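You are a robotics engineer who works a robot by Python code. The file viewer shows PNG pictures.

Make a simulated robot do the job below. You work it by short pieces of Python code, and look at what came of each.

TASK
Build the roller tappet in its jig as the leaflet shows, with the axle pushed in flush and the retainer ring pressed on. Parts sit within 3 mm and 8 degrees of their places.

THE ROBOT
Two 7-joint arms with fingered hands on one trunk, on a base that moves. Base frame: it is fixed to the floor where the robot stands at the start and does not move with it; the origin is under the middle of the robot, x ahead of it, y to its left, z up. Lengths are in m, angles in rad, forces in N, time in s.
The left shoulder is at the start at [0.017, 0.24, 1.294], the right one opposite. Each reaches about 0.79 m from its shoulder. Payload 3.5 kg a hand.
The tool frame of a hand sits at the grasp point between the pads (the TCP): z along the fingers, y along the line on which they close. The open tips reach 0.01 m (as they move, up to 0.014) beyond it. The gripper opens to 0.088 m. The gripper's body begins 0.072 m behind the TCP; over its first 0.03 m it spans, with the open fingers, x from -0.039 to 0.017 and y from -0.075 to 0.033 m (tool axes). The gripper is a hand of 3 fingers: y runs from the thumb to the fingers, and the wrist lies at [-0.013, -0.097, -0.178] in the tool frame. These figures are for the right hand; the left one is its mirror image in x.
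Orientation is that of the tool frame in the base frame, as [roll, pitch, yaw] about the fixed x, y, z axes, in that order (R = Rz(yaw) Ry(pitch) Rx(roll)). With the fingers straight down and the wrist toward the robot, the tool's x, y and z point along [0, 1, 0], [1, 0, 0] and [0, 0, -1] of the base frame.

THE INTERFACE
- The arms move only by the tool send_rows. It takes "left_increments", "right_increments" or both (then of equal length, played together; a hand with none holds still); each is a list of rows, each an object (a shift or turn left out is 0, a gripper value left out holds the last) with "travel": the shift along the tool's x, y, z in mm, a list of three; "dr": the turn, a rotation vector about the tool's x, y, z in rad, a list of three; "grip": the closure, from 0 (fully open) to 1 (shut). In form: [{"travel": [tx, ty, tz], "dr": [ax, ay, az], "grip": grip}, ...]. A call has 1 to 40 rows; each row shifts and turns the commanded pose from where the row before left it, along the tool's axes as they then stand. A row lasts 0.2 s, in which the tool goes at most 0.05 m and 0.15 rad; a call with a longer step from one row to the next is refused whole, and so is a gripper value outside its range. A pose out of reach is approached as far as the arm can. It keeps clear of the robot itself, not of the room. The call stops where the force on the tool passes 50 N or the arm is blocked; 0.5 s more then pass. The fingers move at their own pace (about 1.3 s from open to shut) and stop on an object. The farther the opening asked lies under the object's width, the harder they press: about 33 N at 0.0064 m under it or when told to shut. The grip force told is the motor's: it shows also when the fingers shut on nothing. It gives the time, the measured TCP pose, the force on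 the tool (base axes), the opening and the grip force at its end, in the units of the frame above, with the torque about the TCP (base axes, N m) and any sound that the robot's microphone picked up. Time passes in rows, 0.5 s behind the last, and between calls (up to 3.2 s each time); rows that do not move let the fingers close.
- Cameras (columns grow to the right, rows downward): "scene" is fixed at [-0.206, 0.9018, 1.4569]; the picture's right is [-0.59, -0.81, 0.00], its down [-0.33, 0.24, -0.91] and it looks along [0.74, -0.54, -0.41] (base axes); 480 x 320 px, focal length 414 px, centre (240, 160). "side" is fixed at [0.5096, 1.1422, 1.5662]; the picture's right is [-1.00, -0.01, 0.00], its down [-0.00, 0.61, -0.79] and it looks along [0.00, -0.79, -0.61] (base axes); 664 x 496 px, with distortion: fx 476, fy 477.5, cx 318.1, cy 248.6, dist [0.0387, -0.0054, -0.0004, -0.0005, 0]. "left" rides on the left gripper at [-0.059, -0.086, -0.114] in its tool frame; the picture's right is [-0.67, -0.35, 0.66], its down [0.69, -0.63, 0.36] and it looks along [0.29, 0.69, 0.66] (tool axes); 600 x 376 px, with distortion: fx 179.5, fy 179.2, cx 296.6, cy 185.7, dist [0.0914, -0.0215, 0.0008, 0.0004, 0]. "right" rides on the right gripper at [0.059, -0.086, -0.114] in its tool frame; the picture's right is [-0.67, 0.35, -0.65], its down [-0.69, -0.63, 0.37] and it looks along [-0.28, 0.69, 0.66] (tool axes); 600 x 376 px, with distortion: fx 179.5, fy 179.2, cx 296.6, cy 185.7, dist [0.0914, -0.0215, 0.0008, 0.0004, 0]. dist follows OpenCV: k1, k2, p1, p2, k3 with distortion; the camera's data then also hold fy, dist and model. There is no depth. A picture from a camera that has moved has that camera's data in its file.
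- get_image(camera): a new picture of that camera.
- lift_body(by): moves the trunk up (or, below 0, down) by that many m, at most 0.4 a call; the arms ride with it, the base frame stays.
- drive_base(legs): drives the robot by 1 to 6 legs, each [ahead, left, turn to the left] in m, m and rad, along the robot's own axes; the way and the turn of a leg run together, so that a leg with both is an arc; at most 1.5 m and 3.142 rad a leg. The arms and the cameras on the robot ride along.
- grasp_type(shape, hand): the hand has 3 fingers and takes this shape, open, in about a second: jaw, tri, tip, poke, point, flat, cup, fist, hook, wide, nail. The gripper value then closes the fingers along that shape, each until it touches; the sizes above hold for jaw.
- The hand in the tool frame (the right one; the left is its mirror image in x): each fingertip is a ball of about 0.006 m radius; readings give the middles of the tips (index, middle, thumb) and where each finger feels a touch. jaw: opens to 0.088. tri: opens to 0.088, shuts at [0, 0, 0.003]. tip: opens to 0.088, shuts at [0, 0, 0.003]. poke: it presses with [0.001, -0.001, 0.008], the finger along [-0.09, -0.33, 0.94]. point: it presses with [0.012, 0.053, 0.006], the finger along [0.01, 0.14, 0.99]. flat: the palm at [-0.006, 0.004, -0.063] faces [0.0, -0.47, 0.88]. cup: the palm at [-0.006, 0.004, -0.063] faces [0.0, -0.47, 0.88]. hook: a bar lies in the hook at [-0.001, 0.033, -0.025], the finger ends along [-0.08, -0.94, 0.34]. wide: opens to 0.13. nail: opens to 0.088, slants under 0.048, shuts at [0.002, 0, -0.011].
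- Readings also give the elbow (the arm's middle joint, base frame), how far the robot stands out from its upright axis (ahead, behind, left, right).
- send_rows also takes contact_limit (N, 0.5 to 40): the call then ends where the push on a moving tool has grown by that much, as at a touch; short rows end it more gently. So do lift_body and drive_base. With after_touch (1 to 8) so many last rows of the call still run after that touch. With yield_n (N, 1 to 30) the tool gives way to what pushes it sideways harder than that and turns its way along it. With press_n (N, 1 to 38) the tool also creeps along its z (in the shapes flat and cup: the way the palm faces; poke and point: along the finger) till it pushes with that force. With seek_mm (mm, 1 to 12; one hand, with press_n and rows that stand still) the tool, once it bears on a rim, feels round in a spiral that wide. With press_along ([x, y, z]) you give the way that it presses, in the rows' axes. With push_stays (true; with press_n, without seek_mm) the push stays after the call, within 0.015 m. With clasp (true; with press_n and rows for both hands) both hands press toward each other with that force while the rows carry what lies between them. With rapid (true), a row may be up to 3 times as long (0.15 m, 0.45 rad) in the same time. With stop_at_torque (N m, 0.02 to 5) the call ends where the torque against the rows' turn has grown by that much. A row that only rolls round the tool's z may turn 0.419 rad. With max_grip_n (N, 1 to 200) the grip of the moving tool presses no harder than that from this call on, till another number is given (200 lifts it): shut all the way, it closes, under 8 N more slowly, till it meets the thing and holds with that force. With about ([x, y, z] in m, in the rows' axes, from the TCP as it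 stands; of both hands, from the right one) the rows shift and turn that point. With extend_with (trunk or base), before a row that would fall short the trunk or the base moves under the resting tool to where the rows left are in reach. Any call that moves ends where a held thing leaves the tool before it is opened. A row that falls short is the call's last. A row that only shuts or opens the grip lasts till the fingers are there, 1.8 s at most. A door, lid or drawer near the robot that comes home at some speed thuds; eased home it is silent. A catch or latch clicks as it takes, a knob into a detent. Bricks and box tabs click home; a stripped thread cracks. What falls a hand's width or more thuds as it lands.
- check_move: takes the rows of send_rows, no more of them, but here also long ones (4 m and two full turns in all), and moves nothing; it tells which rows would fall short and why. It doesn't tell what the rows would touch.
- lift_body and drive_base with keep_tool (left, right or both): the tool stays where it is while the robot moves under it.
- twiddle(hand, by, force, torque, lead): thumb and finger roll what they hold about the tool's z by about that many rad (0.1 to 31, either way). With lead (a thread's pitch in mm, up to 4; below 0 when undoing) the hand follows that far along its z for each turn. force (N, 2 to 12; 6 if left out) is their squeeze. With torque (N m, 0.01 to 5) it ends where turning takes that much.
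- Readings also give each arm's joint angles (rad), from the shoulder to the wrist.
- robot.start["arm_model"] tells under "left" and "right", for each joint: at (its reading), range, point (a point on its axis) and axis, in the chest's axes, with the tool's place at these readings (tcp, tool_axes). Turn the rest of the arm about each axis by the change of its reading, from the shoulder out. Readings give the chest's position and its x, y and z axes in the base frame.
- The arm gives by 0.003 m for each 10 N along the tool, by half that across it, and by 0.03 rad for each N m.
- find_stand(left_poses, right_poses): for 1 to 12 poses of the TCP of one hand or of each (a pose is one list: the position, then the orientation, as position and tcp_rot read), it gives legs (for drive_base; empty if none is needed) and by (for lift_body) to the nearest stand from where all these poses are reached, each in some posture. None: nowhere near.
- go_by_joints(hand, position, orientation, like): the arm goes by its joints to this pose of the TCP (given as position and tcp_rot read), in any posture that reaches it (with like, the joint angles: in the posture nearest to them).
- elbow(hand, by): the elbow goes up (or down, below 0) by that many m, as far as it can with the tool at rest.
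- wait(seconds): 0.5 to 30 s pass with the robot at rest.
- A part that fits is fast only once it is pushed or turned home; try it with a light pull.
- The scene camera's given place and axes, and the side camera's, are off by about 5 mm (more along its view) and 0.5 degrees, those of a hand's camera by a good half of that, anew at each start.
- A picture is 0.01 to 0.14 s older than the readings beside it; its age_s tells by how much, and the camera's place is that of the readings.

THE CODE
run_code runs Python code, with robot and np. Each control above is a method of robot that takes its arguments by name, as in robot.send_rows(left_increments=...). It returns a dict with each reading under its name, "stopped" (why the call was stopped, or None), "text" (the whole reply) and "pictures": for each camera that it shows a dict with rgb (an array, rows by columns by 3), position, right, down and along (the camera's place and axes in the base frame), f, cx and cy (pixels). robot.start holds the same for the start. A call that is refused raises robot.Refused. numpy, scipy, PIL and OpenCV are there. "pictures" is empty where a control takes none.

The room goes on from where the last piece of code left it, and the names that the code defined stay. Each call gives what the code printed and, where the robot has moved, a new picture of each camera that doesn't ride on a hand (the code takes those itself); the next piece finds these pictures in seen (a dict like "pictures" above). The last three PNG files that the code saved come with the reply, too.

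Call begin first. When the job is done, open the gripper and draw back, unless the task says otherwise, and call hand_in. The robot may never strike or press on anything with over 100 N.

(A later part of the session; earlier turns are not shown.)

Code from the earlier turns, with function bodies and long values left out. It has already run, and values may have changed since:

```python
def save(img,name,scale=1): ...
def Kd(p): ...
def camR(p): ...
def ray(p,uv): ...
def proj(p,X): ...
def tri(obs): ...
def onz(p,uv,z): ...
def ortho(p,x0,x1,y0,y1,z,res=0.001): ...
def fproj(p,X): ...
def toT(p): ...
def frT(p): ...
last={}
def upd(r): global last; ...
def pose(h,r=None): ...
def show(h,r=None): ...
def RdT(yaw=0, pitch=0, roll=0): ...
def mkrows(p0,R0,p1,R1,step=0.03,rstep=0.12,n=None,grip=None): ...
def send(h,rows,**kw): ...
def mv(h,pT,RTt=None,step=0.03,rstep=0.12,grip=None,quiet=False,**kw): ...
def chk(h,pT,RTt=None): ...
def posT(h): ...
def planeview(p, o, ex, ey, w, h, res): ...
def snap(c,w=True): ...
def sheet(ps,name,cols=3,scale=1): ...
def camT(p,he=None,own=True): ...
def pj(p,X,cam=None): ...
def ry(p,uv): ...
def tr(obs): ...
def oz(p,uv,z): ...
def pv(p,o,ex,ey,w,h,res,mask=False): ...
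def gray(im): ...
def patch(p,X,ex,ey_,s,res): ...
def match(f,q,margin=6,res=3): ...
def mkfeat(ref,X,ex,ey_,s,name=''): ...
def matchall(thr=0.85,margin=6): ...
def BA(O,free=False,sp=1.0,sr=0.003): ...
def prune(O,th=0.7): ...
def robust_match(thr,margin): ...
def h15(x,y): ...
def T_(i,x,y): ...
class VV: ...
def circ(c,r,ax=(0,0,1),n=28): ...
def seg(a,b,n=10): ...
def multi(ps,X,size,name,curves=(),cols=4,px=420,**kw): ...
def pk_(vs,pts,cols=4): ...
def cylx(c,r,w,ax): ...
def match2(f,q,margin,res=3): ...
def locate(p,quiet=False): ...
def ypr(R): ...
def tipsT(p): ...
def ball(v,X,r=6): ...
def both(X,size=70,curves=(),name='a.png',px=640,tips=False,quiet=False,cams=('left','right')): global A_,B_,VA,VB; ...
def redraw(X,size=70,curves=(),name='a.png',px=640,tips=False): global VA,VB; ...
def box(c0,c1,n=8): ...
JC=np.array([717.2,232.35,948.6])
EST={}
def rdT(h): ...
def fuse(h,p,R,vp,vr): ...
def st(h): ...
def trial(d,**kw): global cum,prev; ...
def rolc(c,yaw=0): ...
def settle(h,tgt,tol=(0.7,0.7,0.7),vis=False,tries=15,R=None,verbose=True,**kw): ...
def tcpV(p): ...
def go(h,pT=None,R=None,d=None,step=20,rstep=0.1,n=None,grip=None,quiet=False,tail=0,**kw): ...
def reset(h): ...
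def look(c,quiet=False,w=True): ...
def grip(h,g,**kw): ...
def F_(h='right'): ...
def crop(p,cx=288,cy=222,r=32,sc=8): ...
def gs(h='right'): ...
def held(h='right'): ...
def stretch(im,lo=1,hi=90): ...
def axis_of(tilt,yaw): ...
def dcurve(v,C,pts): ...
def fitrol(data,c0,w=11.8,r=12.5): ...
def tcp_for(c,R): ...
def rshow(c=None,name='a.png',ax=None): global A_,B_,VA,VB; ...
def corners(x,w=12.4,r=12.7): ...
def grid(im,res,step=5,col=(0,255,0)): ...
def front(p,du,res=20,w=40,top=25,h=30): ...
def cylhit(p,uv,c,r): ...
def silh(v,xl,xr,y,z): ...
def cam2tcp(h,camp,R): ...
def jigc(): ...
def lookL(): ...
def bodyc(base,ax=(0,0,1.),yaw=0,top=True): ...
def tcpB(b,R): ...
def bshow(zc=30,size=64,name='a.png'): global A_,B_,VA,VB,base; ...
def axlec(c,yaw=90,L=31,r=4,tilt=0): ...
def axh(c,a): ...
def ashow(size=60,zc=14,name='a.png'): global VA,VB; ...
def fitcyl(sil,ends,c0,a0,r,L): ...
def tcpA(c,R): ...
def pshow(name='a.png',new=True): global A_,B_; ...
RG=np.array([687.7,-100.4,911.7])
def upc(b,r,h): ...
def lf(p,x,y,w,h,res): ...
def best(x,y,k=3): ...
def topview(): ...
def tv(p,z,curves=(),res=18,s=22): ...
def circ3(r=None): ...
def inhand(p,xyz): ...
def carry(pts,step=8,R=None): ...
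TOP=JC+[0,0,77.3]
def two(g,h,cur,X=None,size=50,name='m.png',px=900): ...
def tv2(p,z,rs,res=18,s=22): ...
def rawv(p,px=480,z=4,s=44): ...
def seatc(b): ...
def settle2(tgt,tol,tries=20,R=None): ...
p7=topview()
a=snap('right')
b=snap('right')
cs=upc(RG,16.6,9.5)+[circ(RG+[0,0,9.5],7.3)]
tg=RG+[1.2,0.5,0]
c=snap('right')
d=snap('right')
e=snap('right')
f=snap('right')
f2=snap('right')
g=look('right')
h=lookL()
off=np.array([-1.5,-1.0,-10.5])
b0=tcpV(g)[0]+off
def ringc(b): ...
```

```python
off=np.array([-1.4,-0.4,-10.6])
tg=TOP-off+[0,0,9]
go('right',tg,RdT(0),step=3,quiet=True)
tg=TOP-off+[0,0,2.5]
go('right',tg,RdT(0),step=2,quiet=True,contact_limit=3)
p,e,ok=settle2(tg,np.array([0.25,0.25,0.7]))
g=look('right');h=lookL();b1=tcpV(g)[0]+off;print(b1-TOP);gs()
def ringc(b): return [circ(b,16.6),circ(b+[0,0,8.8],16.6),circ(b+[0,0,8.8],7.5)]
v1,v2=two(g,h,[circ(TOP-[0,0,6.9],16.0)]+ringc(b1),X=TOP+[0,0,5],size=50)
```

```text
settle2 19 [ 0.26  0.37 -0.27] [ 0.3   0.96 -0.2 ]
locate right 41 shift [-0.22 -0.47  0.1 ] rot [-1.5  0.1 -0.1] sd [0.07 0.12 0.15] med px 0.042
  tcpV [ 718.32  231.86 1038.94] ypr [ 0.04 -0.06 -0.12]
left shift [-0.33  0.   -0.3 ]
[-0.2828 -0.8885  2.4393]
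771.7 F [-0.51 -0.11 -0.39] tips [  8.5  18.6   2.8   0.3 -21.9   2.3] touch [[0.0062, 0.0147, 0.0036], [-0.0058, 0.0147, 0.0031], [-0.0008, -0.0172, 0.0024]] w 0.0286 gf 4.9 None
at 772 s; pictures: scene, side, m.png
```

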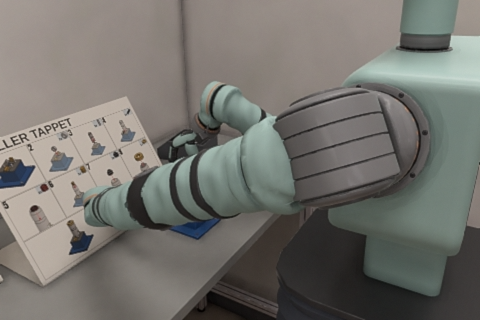

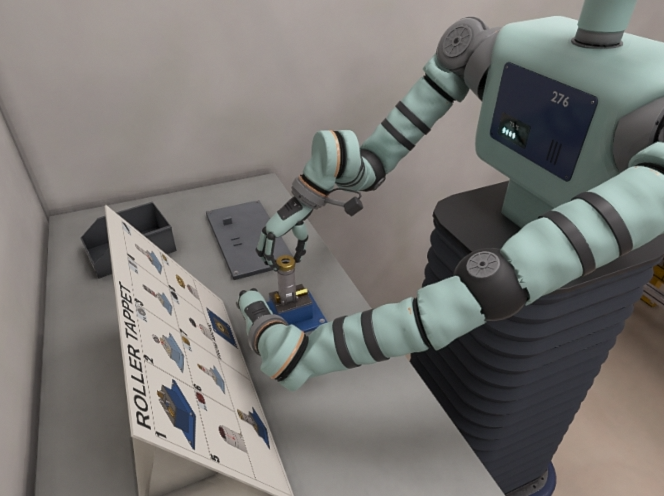

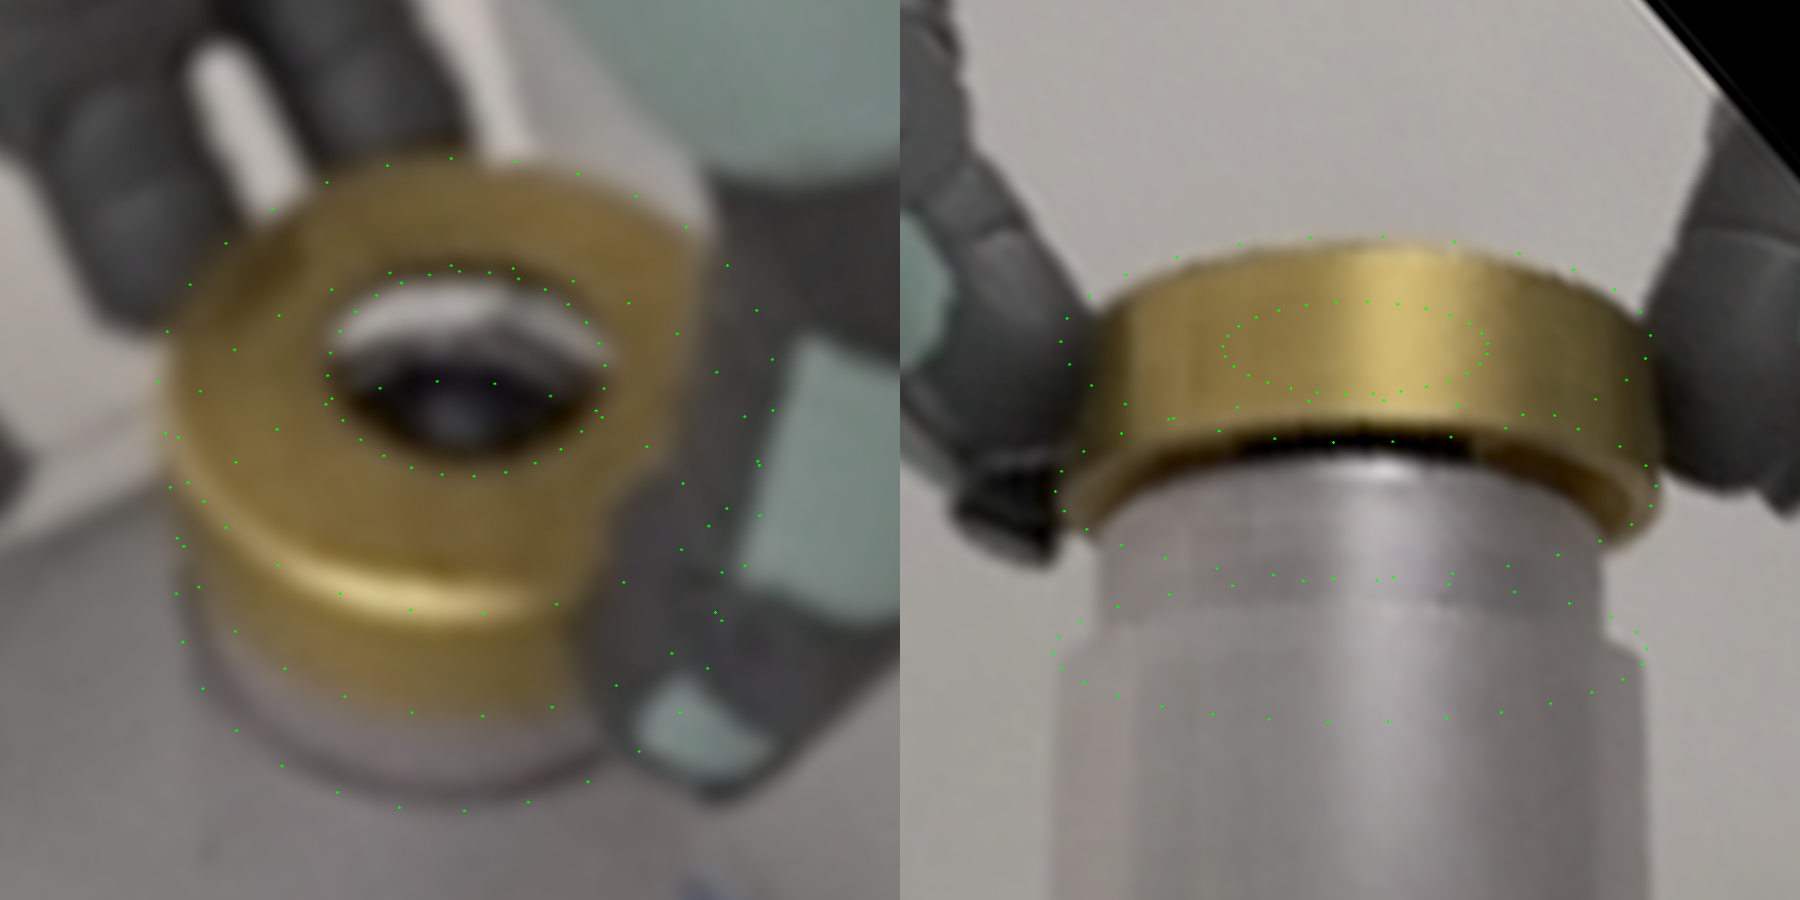

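```python
off=np.array([-1.7,-0.4,-10.8])
tg=TOP-off+[0,0,1.5]
go('right',tg,RdT(0),step=1,quiet=True)
p,e,ok=settle2(tg,np.array([0.35,0.35,0.7]),tries=10)
for z in (0.3,-0.9,-2.0,-3.0,-4.0,-5.0,-6.0,-7.0):
    r=go('right',TOP-off+[0,0,z],RdT(0),step=0.7,contact_limit=4,quiet=True,tail=3)
    g=look('right',True,False);b1=tcpV(g)[0]+off;print(z,(b1-TOP).round(2),F_(),r['stopped'],[l for l in r['text'].split('\n') if 'sound' in l.lower() or 'click' in l.lower()])
    if r['stopped'] or F_()[2]>1.5: break
h=lookL();gs()
v1,v2=two(g,h,[circ(TOP-[0,0,6.9],16.0)]+ringc(b1),X=TOP+[0,0,2],size=50)
```

```text
settle2 0 [ 0.06 -0.02 -0.58] [ 0.15 -0.05 -0.51]
0.3 [ 0.11 -0.05  0.92] [ 0.19 -0.29 -0.1 ] None []
-0.9 [ 0.5  -0.11 -0.61] [-0.32  0.58 -0.05] None []
-2.0 [ 0.53 -0.28 -2.63] [-0.09  0.05 -0.09] None []
-3.0 [ 0.29 -0.19 -3.18] [0.   0.26 0.  ] None []
-4.0 [ 0.51 -0.8  -4.21] [ 0.21  0.06 -0.41] None []
-5.0 [ 0.26 -0.47 -5.31] [-0.    0.08 -0.12] None []
-6.0 [ 0.13 -0.36 -6.03] [-0.18  0.21 -0.15] None []
-7.0 [-0.25 -0.13 -7.26] [ 0.38 -0.21 -0.37] None []
left shift [-0.25  0.   -0.35]
782.2 F [ 0.38 -0.21 -0.37] tips [  7.5  18.8   2.9  -0.1 -21.2   2. ] touch [[0.0056, 0.0155, 0.0028], [-0.004, 0.0146, 0.0028], [0.0008, -0.0165, 0.0021]] w 0.0284 gf 5.5 None
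at 782 s; pictures: scene, side, m.png
```

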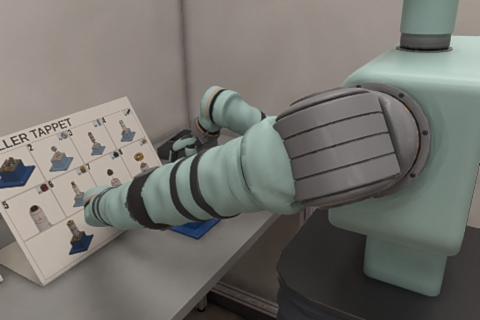

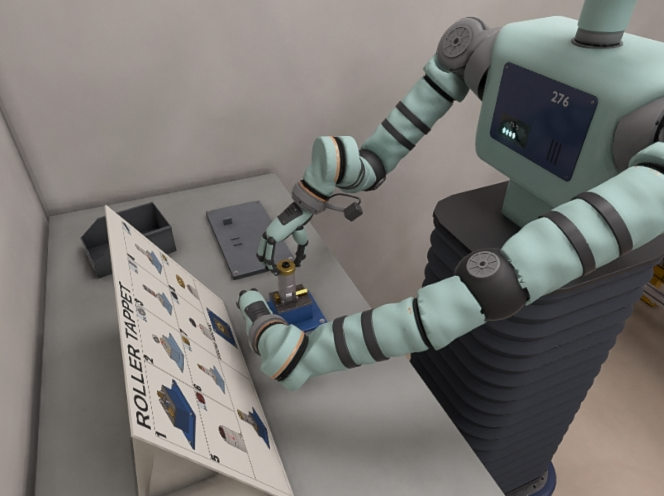

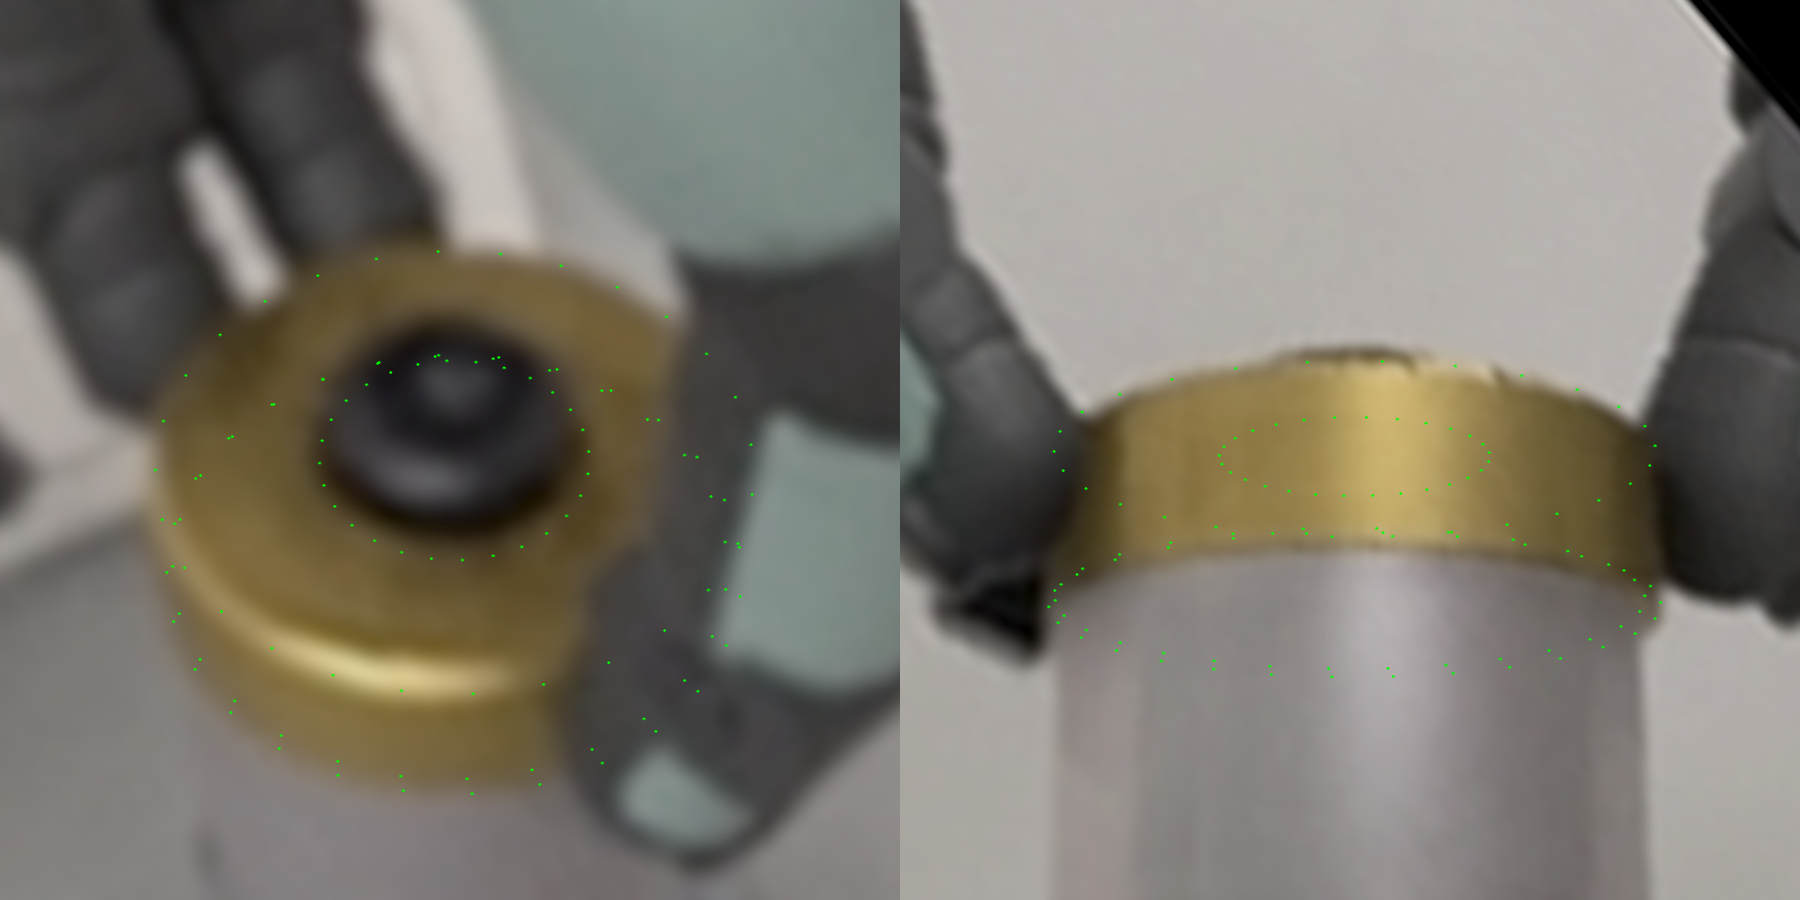

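```python
for z in (-7.7,-8.4,-9.1):
    r=go('right',TOP-off+[0,0,z],RdT(0),step=0.7,contact_limit=4,quiet=True,tail=3)
    g=look('right',True,False);b1=tcpV(g)[0]+off;print(z,(b1-TOP).round(2),F_(),r['stopped'])
    if r['stopped'] or F_()[2]>1.5: break
print(r['text'][:1500]);print([k for k in r.keys()])
h=lookL();gs()
v1,v2=two(g,h,[circ(TOP-[0,0,6.9],16.6)],X=TOP+[0,0,2],size=50)
```

```text
-7.7 [-0.23 -0.11 -7.26] [ 0.27 -0.33  0.66] None
-8.4 [ 0.27 -0.1  -7.84] [ 0.7  -0.07  2.56] None
t: 784.4
left_position: [0.6393, 0.536, 0.9497]
left_tcp_rot: [2.476, 0.002, 0.576]
left_contact_force: [0.2, 0.4, 0.2]
left_mean force: [-0.13, -0.22, -0.02]
left_moment: [0.0, 0.0, 0.03]
left_grip_width: 0.0804
left_finger_force: 0.1
left_shape: fist
left_fingertips: [[-0.0056, -0.0051, -0.0483], [0.0079, -0.0051, -0.0488], [-0.0169, 0.0153, -0.0161]]
left_joint angles: [1.119, 0.152, -1.307, 0.412, -0.459, 1.028, 0.92]
left_elbow: [0.2914, 0.6886, 1.1605]
right_position: [0.5697, 0.4953, 1.029]
right_tcp_rot: [3.139, 0.0, 1.973]
right_contact_force: [1.0, -1.2, 2.8]
right_mean force: [0.67, 0.21, 2.56]
right_moment: [-0.03, 0.0, 0.01]
right_grip_width: 0.0285
right_finger_force: 4.9
right_shape: tri
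right_fingertips: [[0.0075, 0.0188, 0.0029], [-0.007, 0.0194, 0.0026], [-0.0001, -0.0212, 0.002]]
right_touch: [[0.0056, 0.0154, 0.0029], [-0.0051, 0.0142, 0.0038], [0.0001, -0.0179, 0.0023]]
right_joint angles: [0.614, 0.26, -0.517, 1.888, 0.871, -2.142, 1.47]
right_elbow: [0.4062, 0.2057, 1.0655]
right joints allow a turn about the tool's z of: [0.873, -5.236]
trunk travel left (down, up): [-0.369, 0.086]
robot x, y, heading: [0.0973, 0.3842, 0.406]
stands out: [0.596, 0.264, 0.303, 0.348]
chest position: [0.078, 0.3728, 1.2947]
chest axes: [[0.9187, 0.3942, -0.0236], [-0.3943, 0.919, 0.0003], [0.0218, 0.0091, 0.9997]]
['stopped', 'text', 't', 'left_position', 'left_tcp_rot', 'left_contact_force', 'left_mean force', 'left_moment', 'left_grip_width', 'left_finger_force', 'left_shape', 'left_fingertips', 'left_joint angles', 'left_elbow', 'right_position', 'right_tcp_rot', 'right_contact_force', 'right_mean force', 'right_moment', 'right_grip_width', 'right_finger_force', 'right_shape', 'right_fingertips', 'right_touch', 'right_joint angles', 'right_elbow', "right joints allow a turn about the tool's z of", 'trunk travel left (down, up)', 'robot x, y, heading', 'stands out', 'chest position', 'chest axes', 'pictures']
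left shift [-0.21  0.   -0.38]
784.4 F [ 0.7  -0.07  2.56] tips [  7.5  18.8   2.9  -0.1 -21.2   2. ] touch [[0.0056, 0.0154, 0.0029], [-0.0051, 0.0142, 0.0038], [0.0001, -0.0179, 0.0023]] w 0.0285 gf 4.9 None
at 784 s; pictures: scene, side, m.png
```

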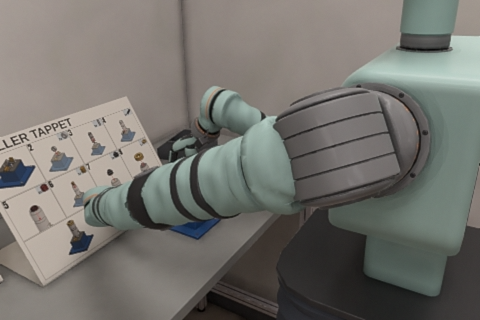

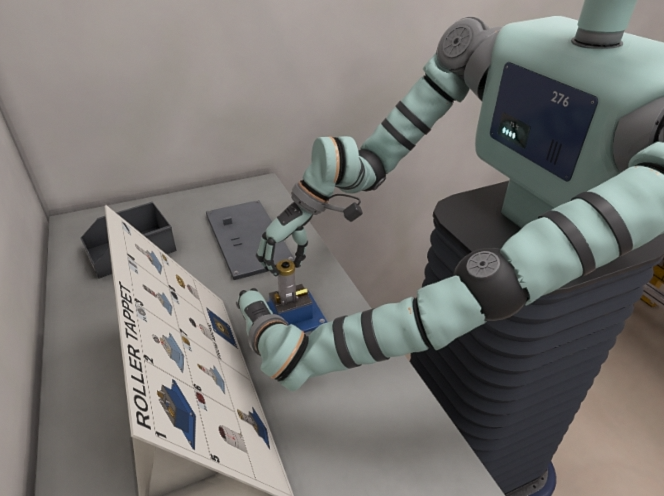

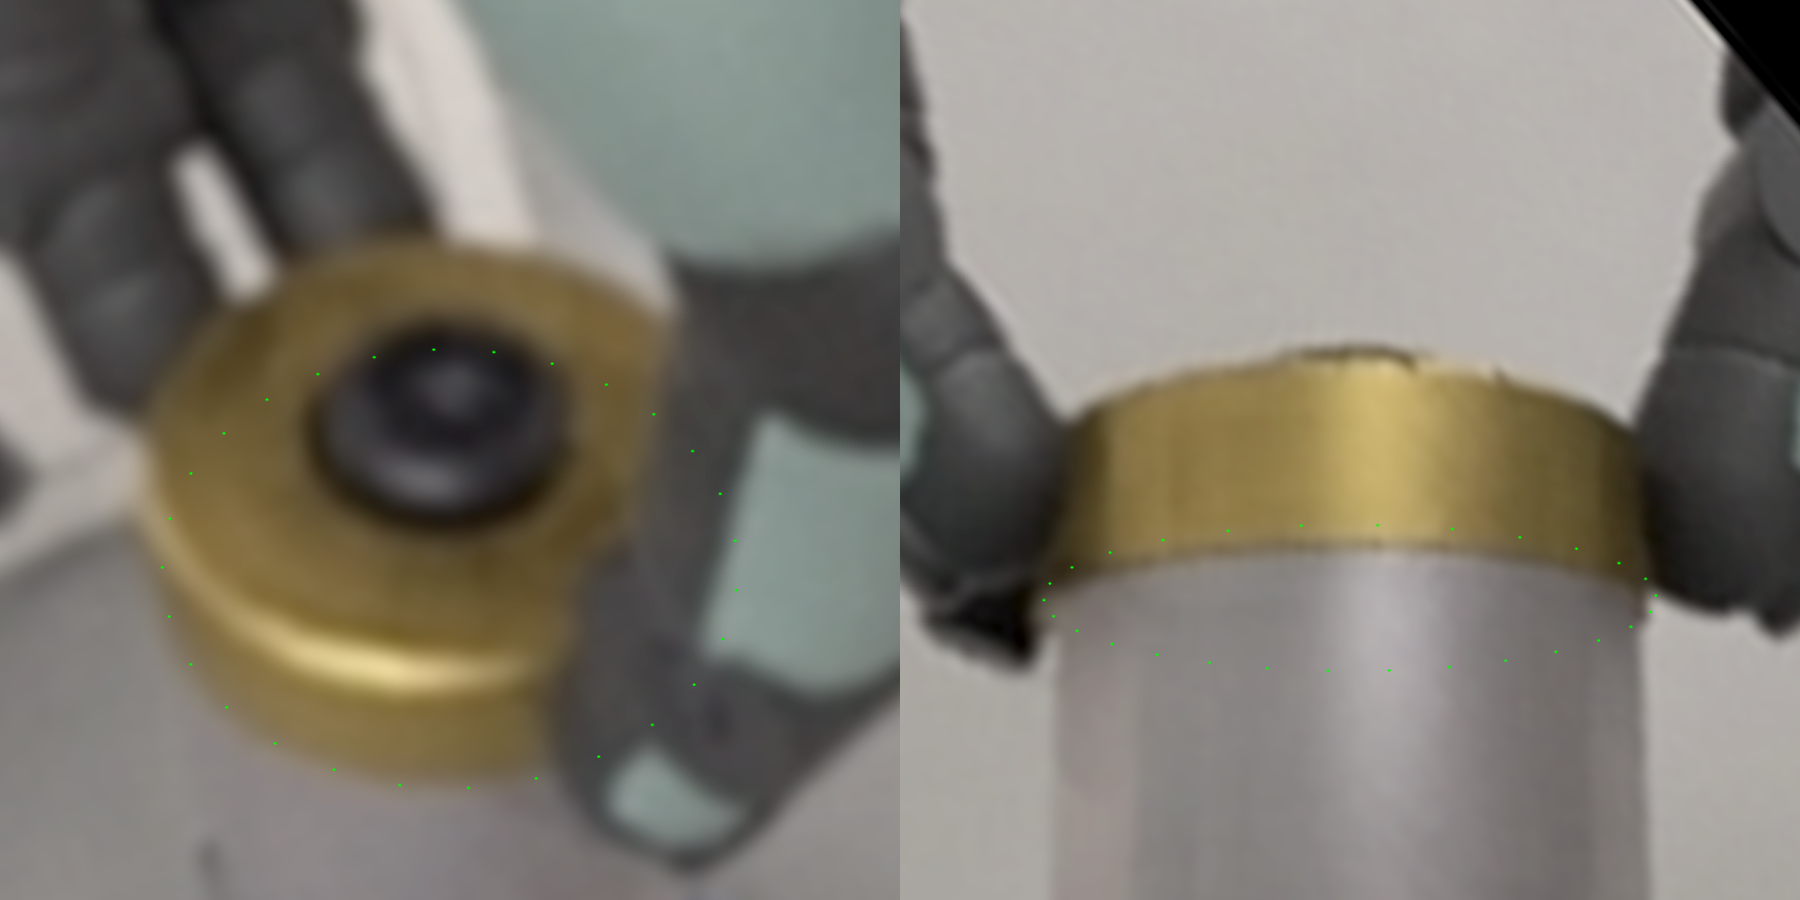

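```python
go('right',TOP-off+[0,0,-7.7],RdT(0),step=0.7,quiet=True,tail=2)
grip('right',0.55)
h0=lookL()
go('right',[JC[0]-0.8,JC[1],1047],RdT(0),step=5,quiet=True)
grip('right',0.89)
p,e,ok=settle2(np.array([JC[0]-0.8,JC[1],1042.5]),np.array([0.4,0.4,0.8]),tries=8)
g=look('right');h=lookL();gs();print(tipsT(g)-TOP)
v1,v2=two(g,h,[circ(TOP-[0,0,7.8],16.6)],X=TOP+[0,0,6],size=50)
```

```text
right est [ 718.9  232.8 1029. ] [-0.  0.  0.] read [ 718.8  233.2 1028.3] F [-0.4 -0.  -0.1] w 0.0384 gf 0.1 stop None
[('right_fingertips', [[0.0071, 0.0249, 0.0018], [-0.0067, 0.0247, 0.0027], [-0.0004, -0.0266, 0.0016]])] []
left shift [-0.3   0.   -0.34]
right est [ 716.4  232.4 1047. ] [-0.  0.  0.] read [ 716.9  233.2 1046.4] F [ 0.1 -0.7  0. ] w 0.0112 gf 0.1 stop None
[('right_fingertips', [[0.0067, 0.0097, 0.0026], [-0.0067, 0.0088, 0.0026], [0.0001, -0.0086, 0.0015]])] []
settle2 2 [-0.36 -0.28  0.29] [ 0.26 -0.27 -0.16]
locate right 43 shift [0.03 0.04 1.3 ] rot [-1.4 -0.3 -0.4] sd [0.07 0.12 0.15] med px 0.039
  tcpV [ 716.02  232.08 1042.83] ypr [ 0.06  0.03 -0.08]
left shift [-0.29  0.   -0.33]
792.1 F [-0.32  0.28 -0.36] tips [  7.3  11.4   2.8   0.2 -10.4   1.5] touch None w 0.011 gf 0.0 None
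[[ 10.212    7.0367  14.1146]
 [  9.7258  -7.1637  14.1354]
 [-11.5804  -0.0826  15.4357]]
at 792 s; pictures: scene, side, m.png
```

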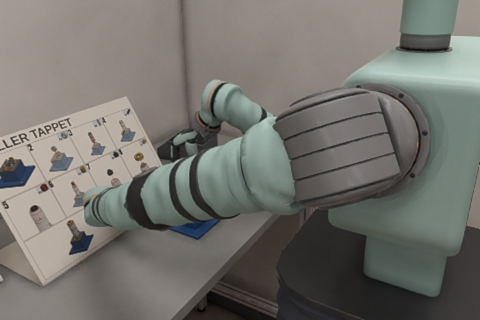

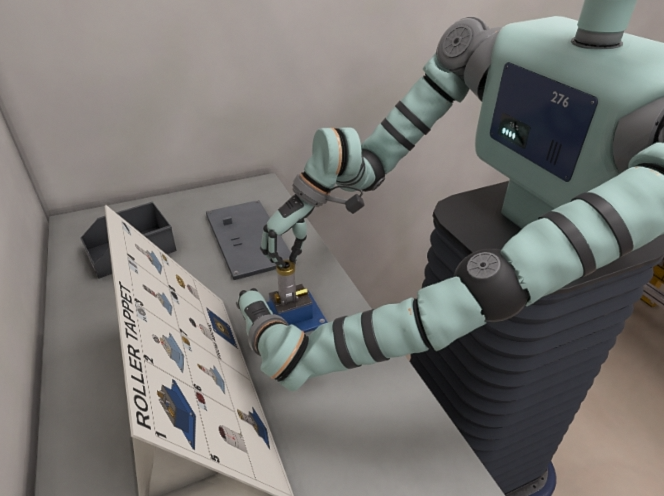

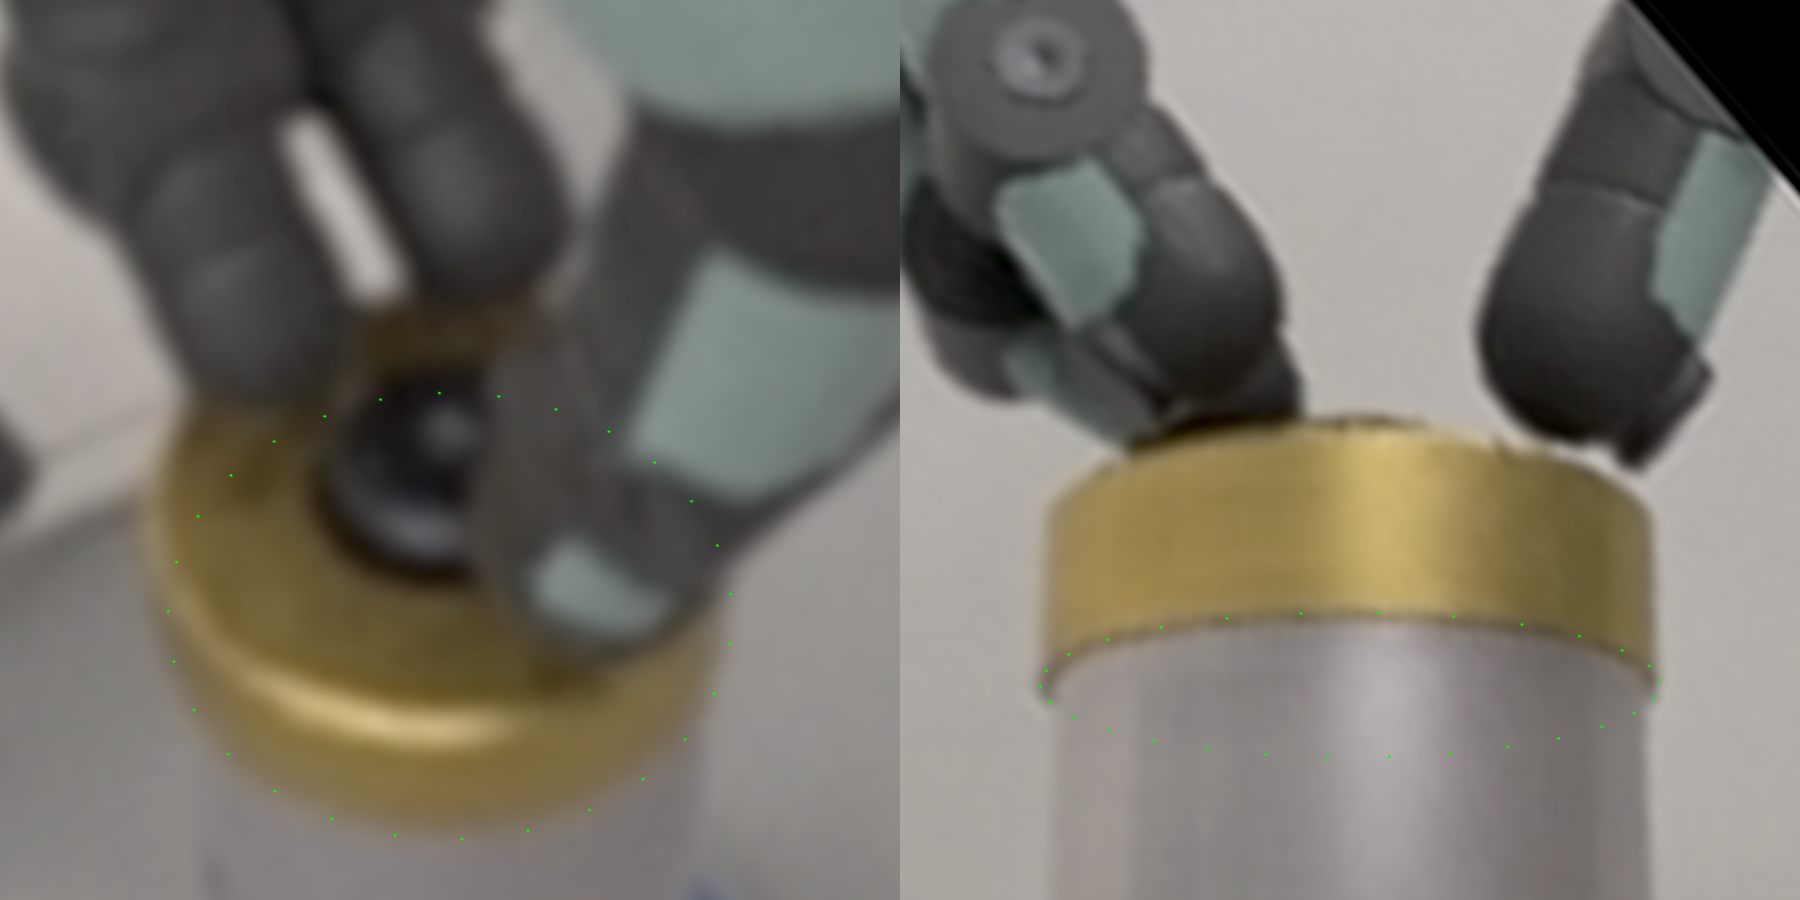

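```python
def snd(r):
    return [l for l in r['text'].split('\n') if not l.split(':')[0].startswith(('left','right','t','robot x','stands','chest'))], [k for k in r if 'sound' in k or 'hear' in k or 'micro' in k]
r=go('right',[JC[0]-0.3,JC[1],1040],RdT(0),step=1,quiet=True,tail=2);gs()
r=go('right',[JC[0]-0.3,JC[1],1036.5],RdT(0),step=0.7,quiet=True,contact_limit=3,tail=2);gs();print(snd(r))
for F in (6,12,18):
    r=send('right',[{}]*10,press_n=F);gs();print(F,rdT('right')[0].round(1),snd(r))
    if r['stopped']:break
reset('right')
g=look('right');h=lookL();gs()
v1,v2=two(g,h,[circ(TOP-[0,0,7.8],16.6)],X=TOP+[0,0,6],size=50)
```

```text
793.2 F [ 0.27 -0.18  0.13] tips [  7.3  11.4   2.8   0.2 -10.4   1.5] touch None w 0.011 gf 0.1 None
794.6 F [-0.3   0.56  0.5 ] tips [  7.3  11.4   2.8   0.2 -10.4   1.5] touch [None, None, [0.0034, -0.014, 0.0102]] w 0.011 gf 0.1 stopped in row 4 (right hand): the force on the tool changed by as much as was asked; the commanded pose now lies on the row's line, as far along as the tool got
(['heard: snap', "stopped in row 4 (right hand): the force on the tool changed by as much as was asked; the commanded pose now lies on the row's line, as far along as the tool got"], ['heard'])
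796.9 F [-0.07 -0.37  5.22] tips [  7.2   9.9   2.8  -0.5 -10.1   1.9] touch [[0.0052, 0.0116, 0.0103], [-0.0072, 0.0063, 0.0075], [0.0022, -0.0102, 0.0092]] w 0.0086 gf 1.1 None
6 [ 716.3  232.1 1039.6] ([], [])
799.1 F [-0.25  0.21 11.45] tips [  7.2   9.9   2.8  -0.5 -10.1   1.9] touch [[0.0066, 0.0113, 0.0101], [-0.0085, 0.0073, 0.009], [0.003, -0.011, 0.0082]] w 0.0094 gf 0.5 None
12 [ 716.4  232.2 1039.4] ([], [])
801.6 F [-0.55 -0.24 17.4 ] tips [  7.2   9.9   2.8  -0.5 -10.1   1.9] touch [[0.0061, 0.0116, 0.0088], [-0.0067, 0.0058, 0.0081], [0.0035, -0.0106, 0.0093]] w 0.0107 gf 4.2 None
18 [ 716.4  232.2 1039.1] ([], [])
locate right 42 shift [-0.59 -0.34  0.17] rot [0.5 0.2 0.3] sd [0.07 0.12 0.15] med px 0.034
  tcpV [ 717.27  232.65 1039.39] ypr [ 0.03 -0.16  0.16]
left shift [ 1.35  0.   -1.24]
802.1 F [-1.03 -0.56 17.81] tips [ 7.2  9.1  3.1  0.3 -9.4  1.6] touch [[0.0052, 0.0105, 0.0086], [-0.0045, 0.0058, 0.0078], [0.0026, -0.0108, 0.0088]] w 0.0084 gf 2.0 None
at 802 s; pictures: scene, side, m.png
```

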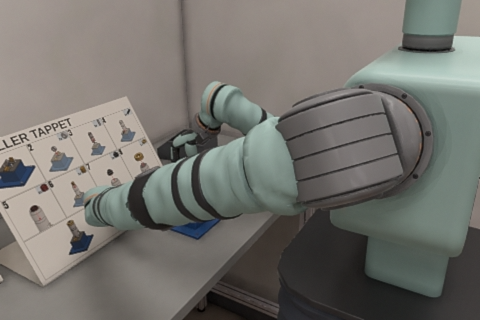

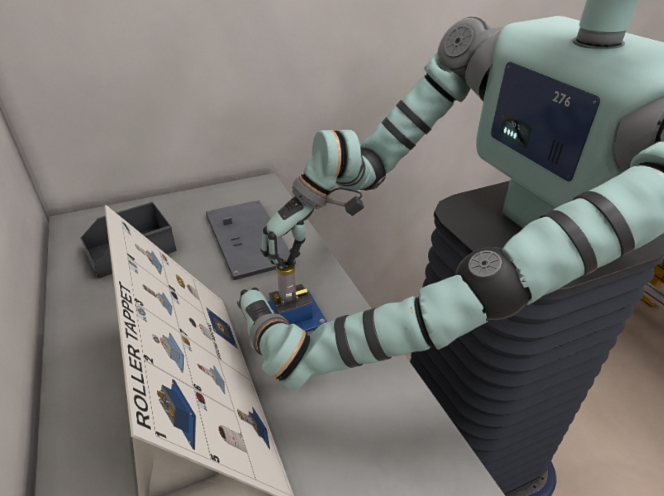

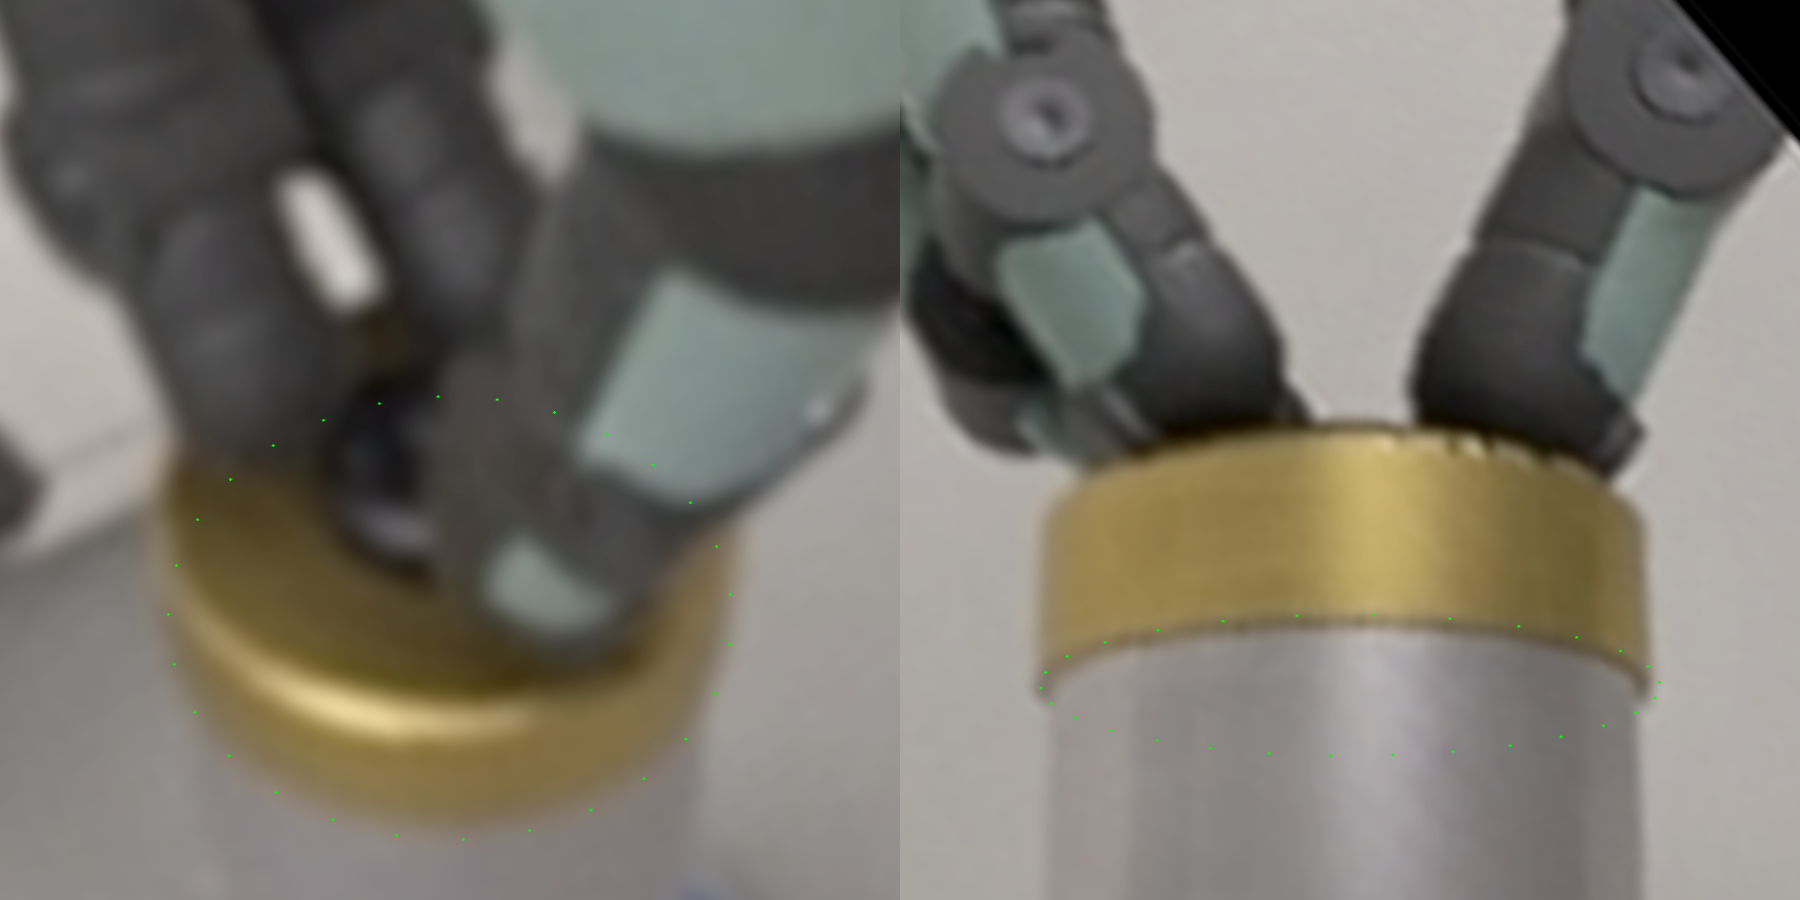

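```python
HEARD=[]
def upd(r):
    global last
    last=r
    if r.get('heard'): HEARD.append((r['t'],r['heard']));print('HEARD',r['t'],r['heard'])
    return r
r=send('right',[{'travel':[0,0,-2]}]*3+[{'travel':[0,0,-3]}]*3);reset('right');gs()
grip('right',0.55)
p,e,ok=settle2(np.array([JC[0]+1.2,JC[1]+0.3,1042]),np.array([0.5,0.5,1]),tries=6)
go('right',[JC[0]+1.2,JC[1]+0.3,1028],RdT(0),step=3,contact_limit=3)
p,e,ok=settle2(np.array([JC[0]+1.2,JC[1]+0.3,1028]),np.array([0.5,0.5,1]),tries=6)
h0=lookL()
grip('right',1.0,max_grip_n=5)
send('right',[{}]*5);gs()
g=look('right');h=lookL()
v1,v2=two(g,h,[circ(TOP-[0,0,7.8],16.6)],X=TOP+[0,0,2],size=50)
```

```text
804.0 F [ 0.03 -1.21  0.2 ] tips [  7.2  10.5   3.4  -0.7 -11.8   2.5] touch None w 0.0092 gf 0.0 None
right est [ 717.1  234.1 1047.3] [-0.07 -0.21  0.29] read [ 717.2  234.1 1047.1] F [0.5 0.5 0.1] w 0.0375 gf 0.1 stop None
[('right_fingertips', [[0.0072, 0.0254, 0.0029], [-0.0072, 0.0266, 0.0022], [-0.0005, -0.0258, 0.003]])] []
settle2 3 [ 0.28  0.31 -0.38] [ 0.23 -0.02 -0.17]
right est [ 718.4  232.7 1028. ] [-0. -0.  0.] read [ 717.7  233.2 1028.4] F [0.3 0.2 0.9] w 0.0378 gf 0.0 stop None
settle2 2 [0.07 0.06 0.16] [-0.13 -0.22  0.2 ]
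left shift [-0.28  0.   -0.34]
right est [ 718.8  232.4 1027.8] [-0.   -0.    0.03] read [ 717.8  232.3 1028.7] F [-0.8 -0.4 -0.1] w 0.0282 gf 3.8 stop None
[('right_fingertips', [[0.0082, 0.02, 0.002], [-0.0085, 0.0199, 0.0027], [0.0, -0.0214, 0.003]]), ('right_touch', [[0.0055, 0.0161, 0.0024], [-0.0059, 0.0152, 0.0027], [-0.0006, -0.0165, 0.0036]])] []
815.4 F [-0.62 -0.16  0.12] tips [  8.2  20.    2.    0.  -21.4   3. ] touch [[0.0062, 0.0159, 0.0031], [-0.0054, 0.0156, 0.0036], [0.0001, -0.0156, 0.0024]] w 0.0278 gf 4.0 None
locate right 36 shift [ 0.61 -0.17 -0.55] rot [-0.1 -0.4 -0.4] sd [0.07 0.12 0.15] med px 0.033
  tcpV [ 718.3   232.71 1028.2 ] ypr [-0.03 -0.01  0.12]
left shift [-0.18  0.   -0.41]
at 816 s; pictures: scene, side, m.png
```

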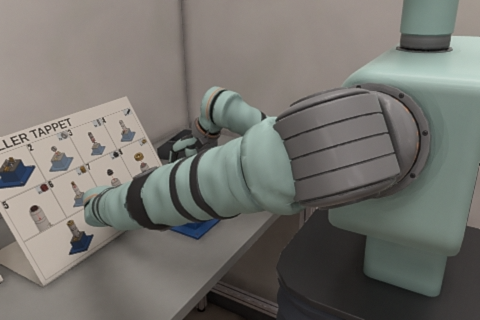

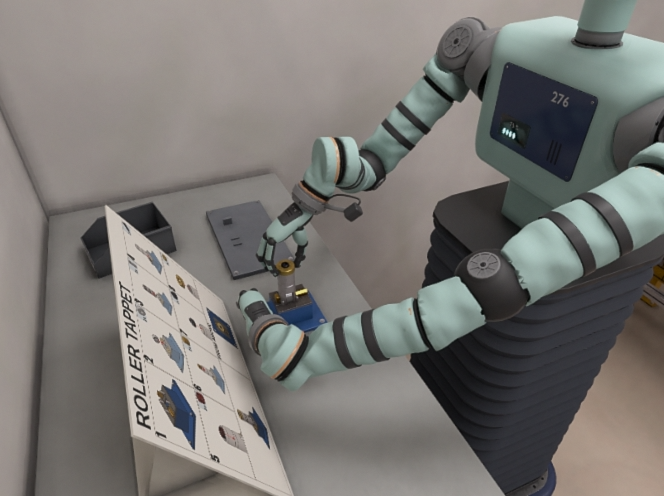

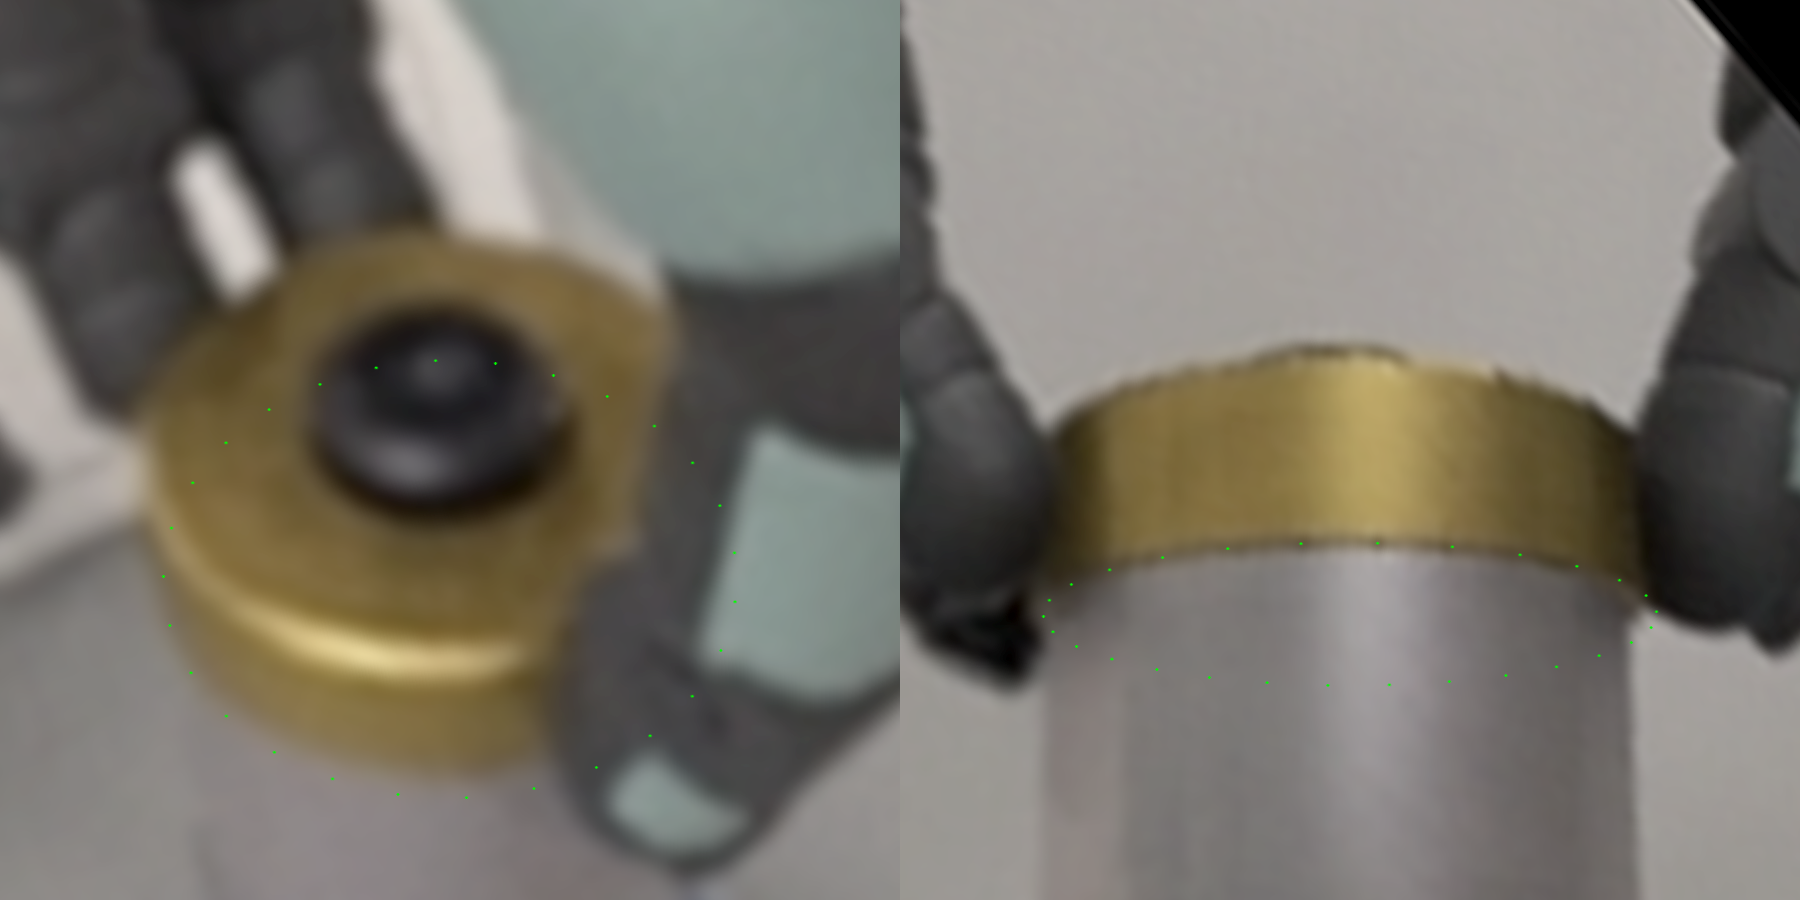

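```python
z0=EST['right'][0][2];hs=[h]
for dz in (0.7,0.7,0.7):
    go('right',d=[-0.15,0,dz],step=0.7,quiet=True,tail=5);gs()
    hs.append(lookL());print(tcpV(look('right',True,False))[0].round(2))
    if F_()[2]<-2.0: break
ims=[grid(pv(q,JC+[26,0,92],(-1,0,0),(0,0,-1),52,100,9),9,10) for q in hs]
sheet(ims,'m.png',4)
```

```text
817.4 F [-0.91  0.04 -0.15] tips [  8.2  20.    2.    0.  -21.4   3. ] touch [[0.0063, 0.0156, 0.0028], [-0.006, 0.0158, 0.0031], [-0.0007, -0.0157, 0.0025]] w 0.0278 gf 3.7 None
left shift [-0.19  0.   -0.41]
[ 718.3   232.71 1028.2 ]
818.9 F [-0.17  0.21 -2.5 ] tips [  7.3  20.    3.8   0.  -21.4   3. ] touch [[0.0061, 0.0152, 0.0033], [-0.0061, 0.0162, 0.0027], [-0.0001, -0.0168, 0.003]] w 0.0258 gf 4.8 None
left shift [-0.43  0.   -0.27]
[ 718.14  232.69 1028.95]
at 819 s; pictures: scene, side, m.png
```

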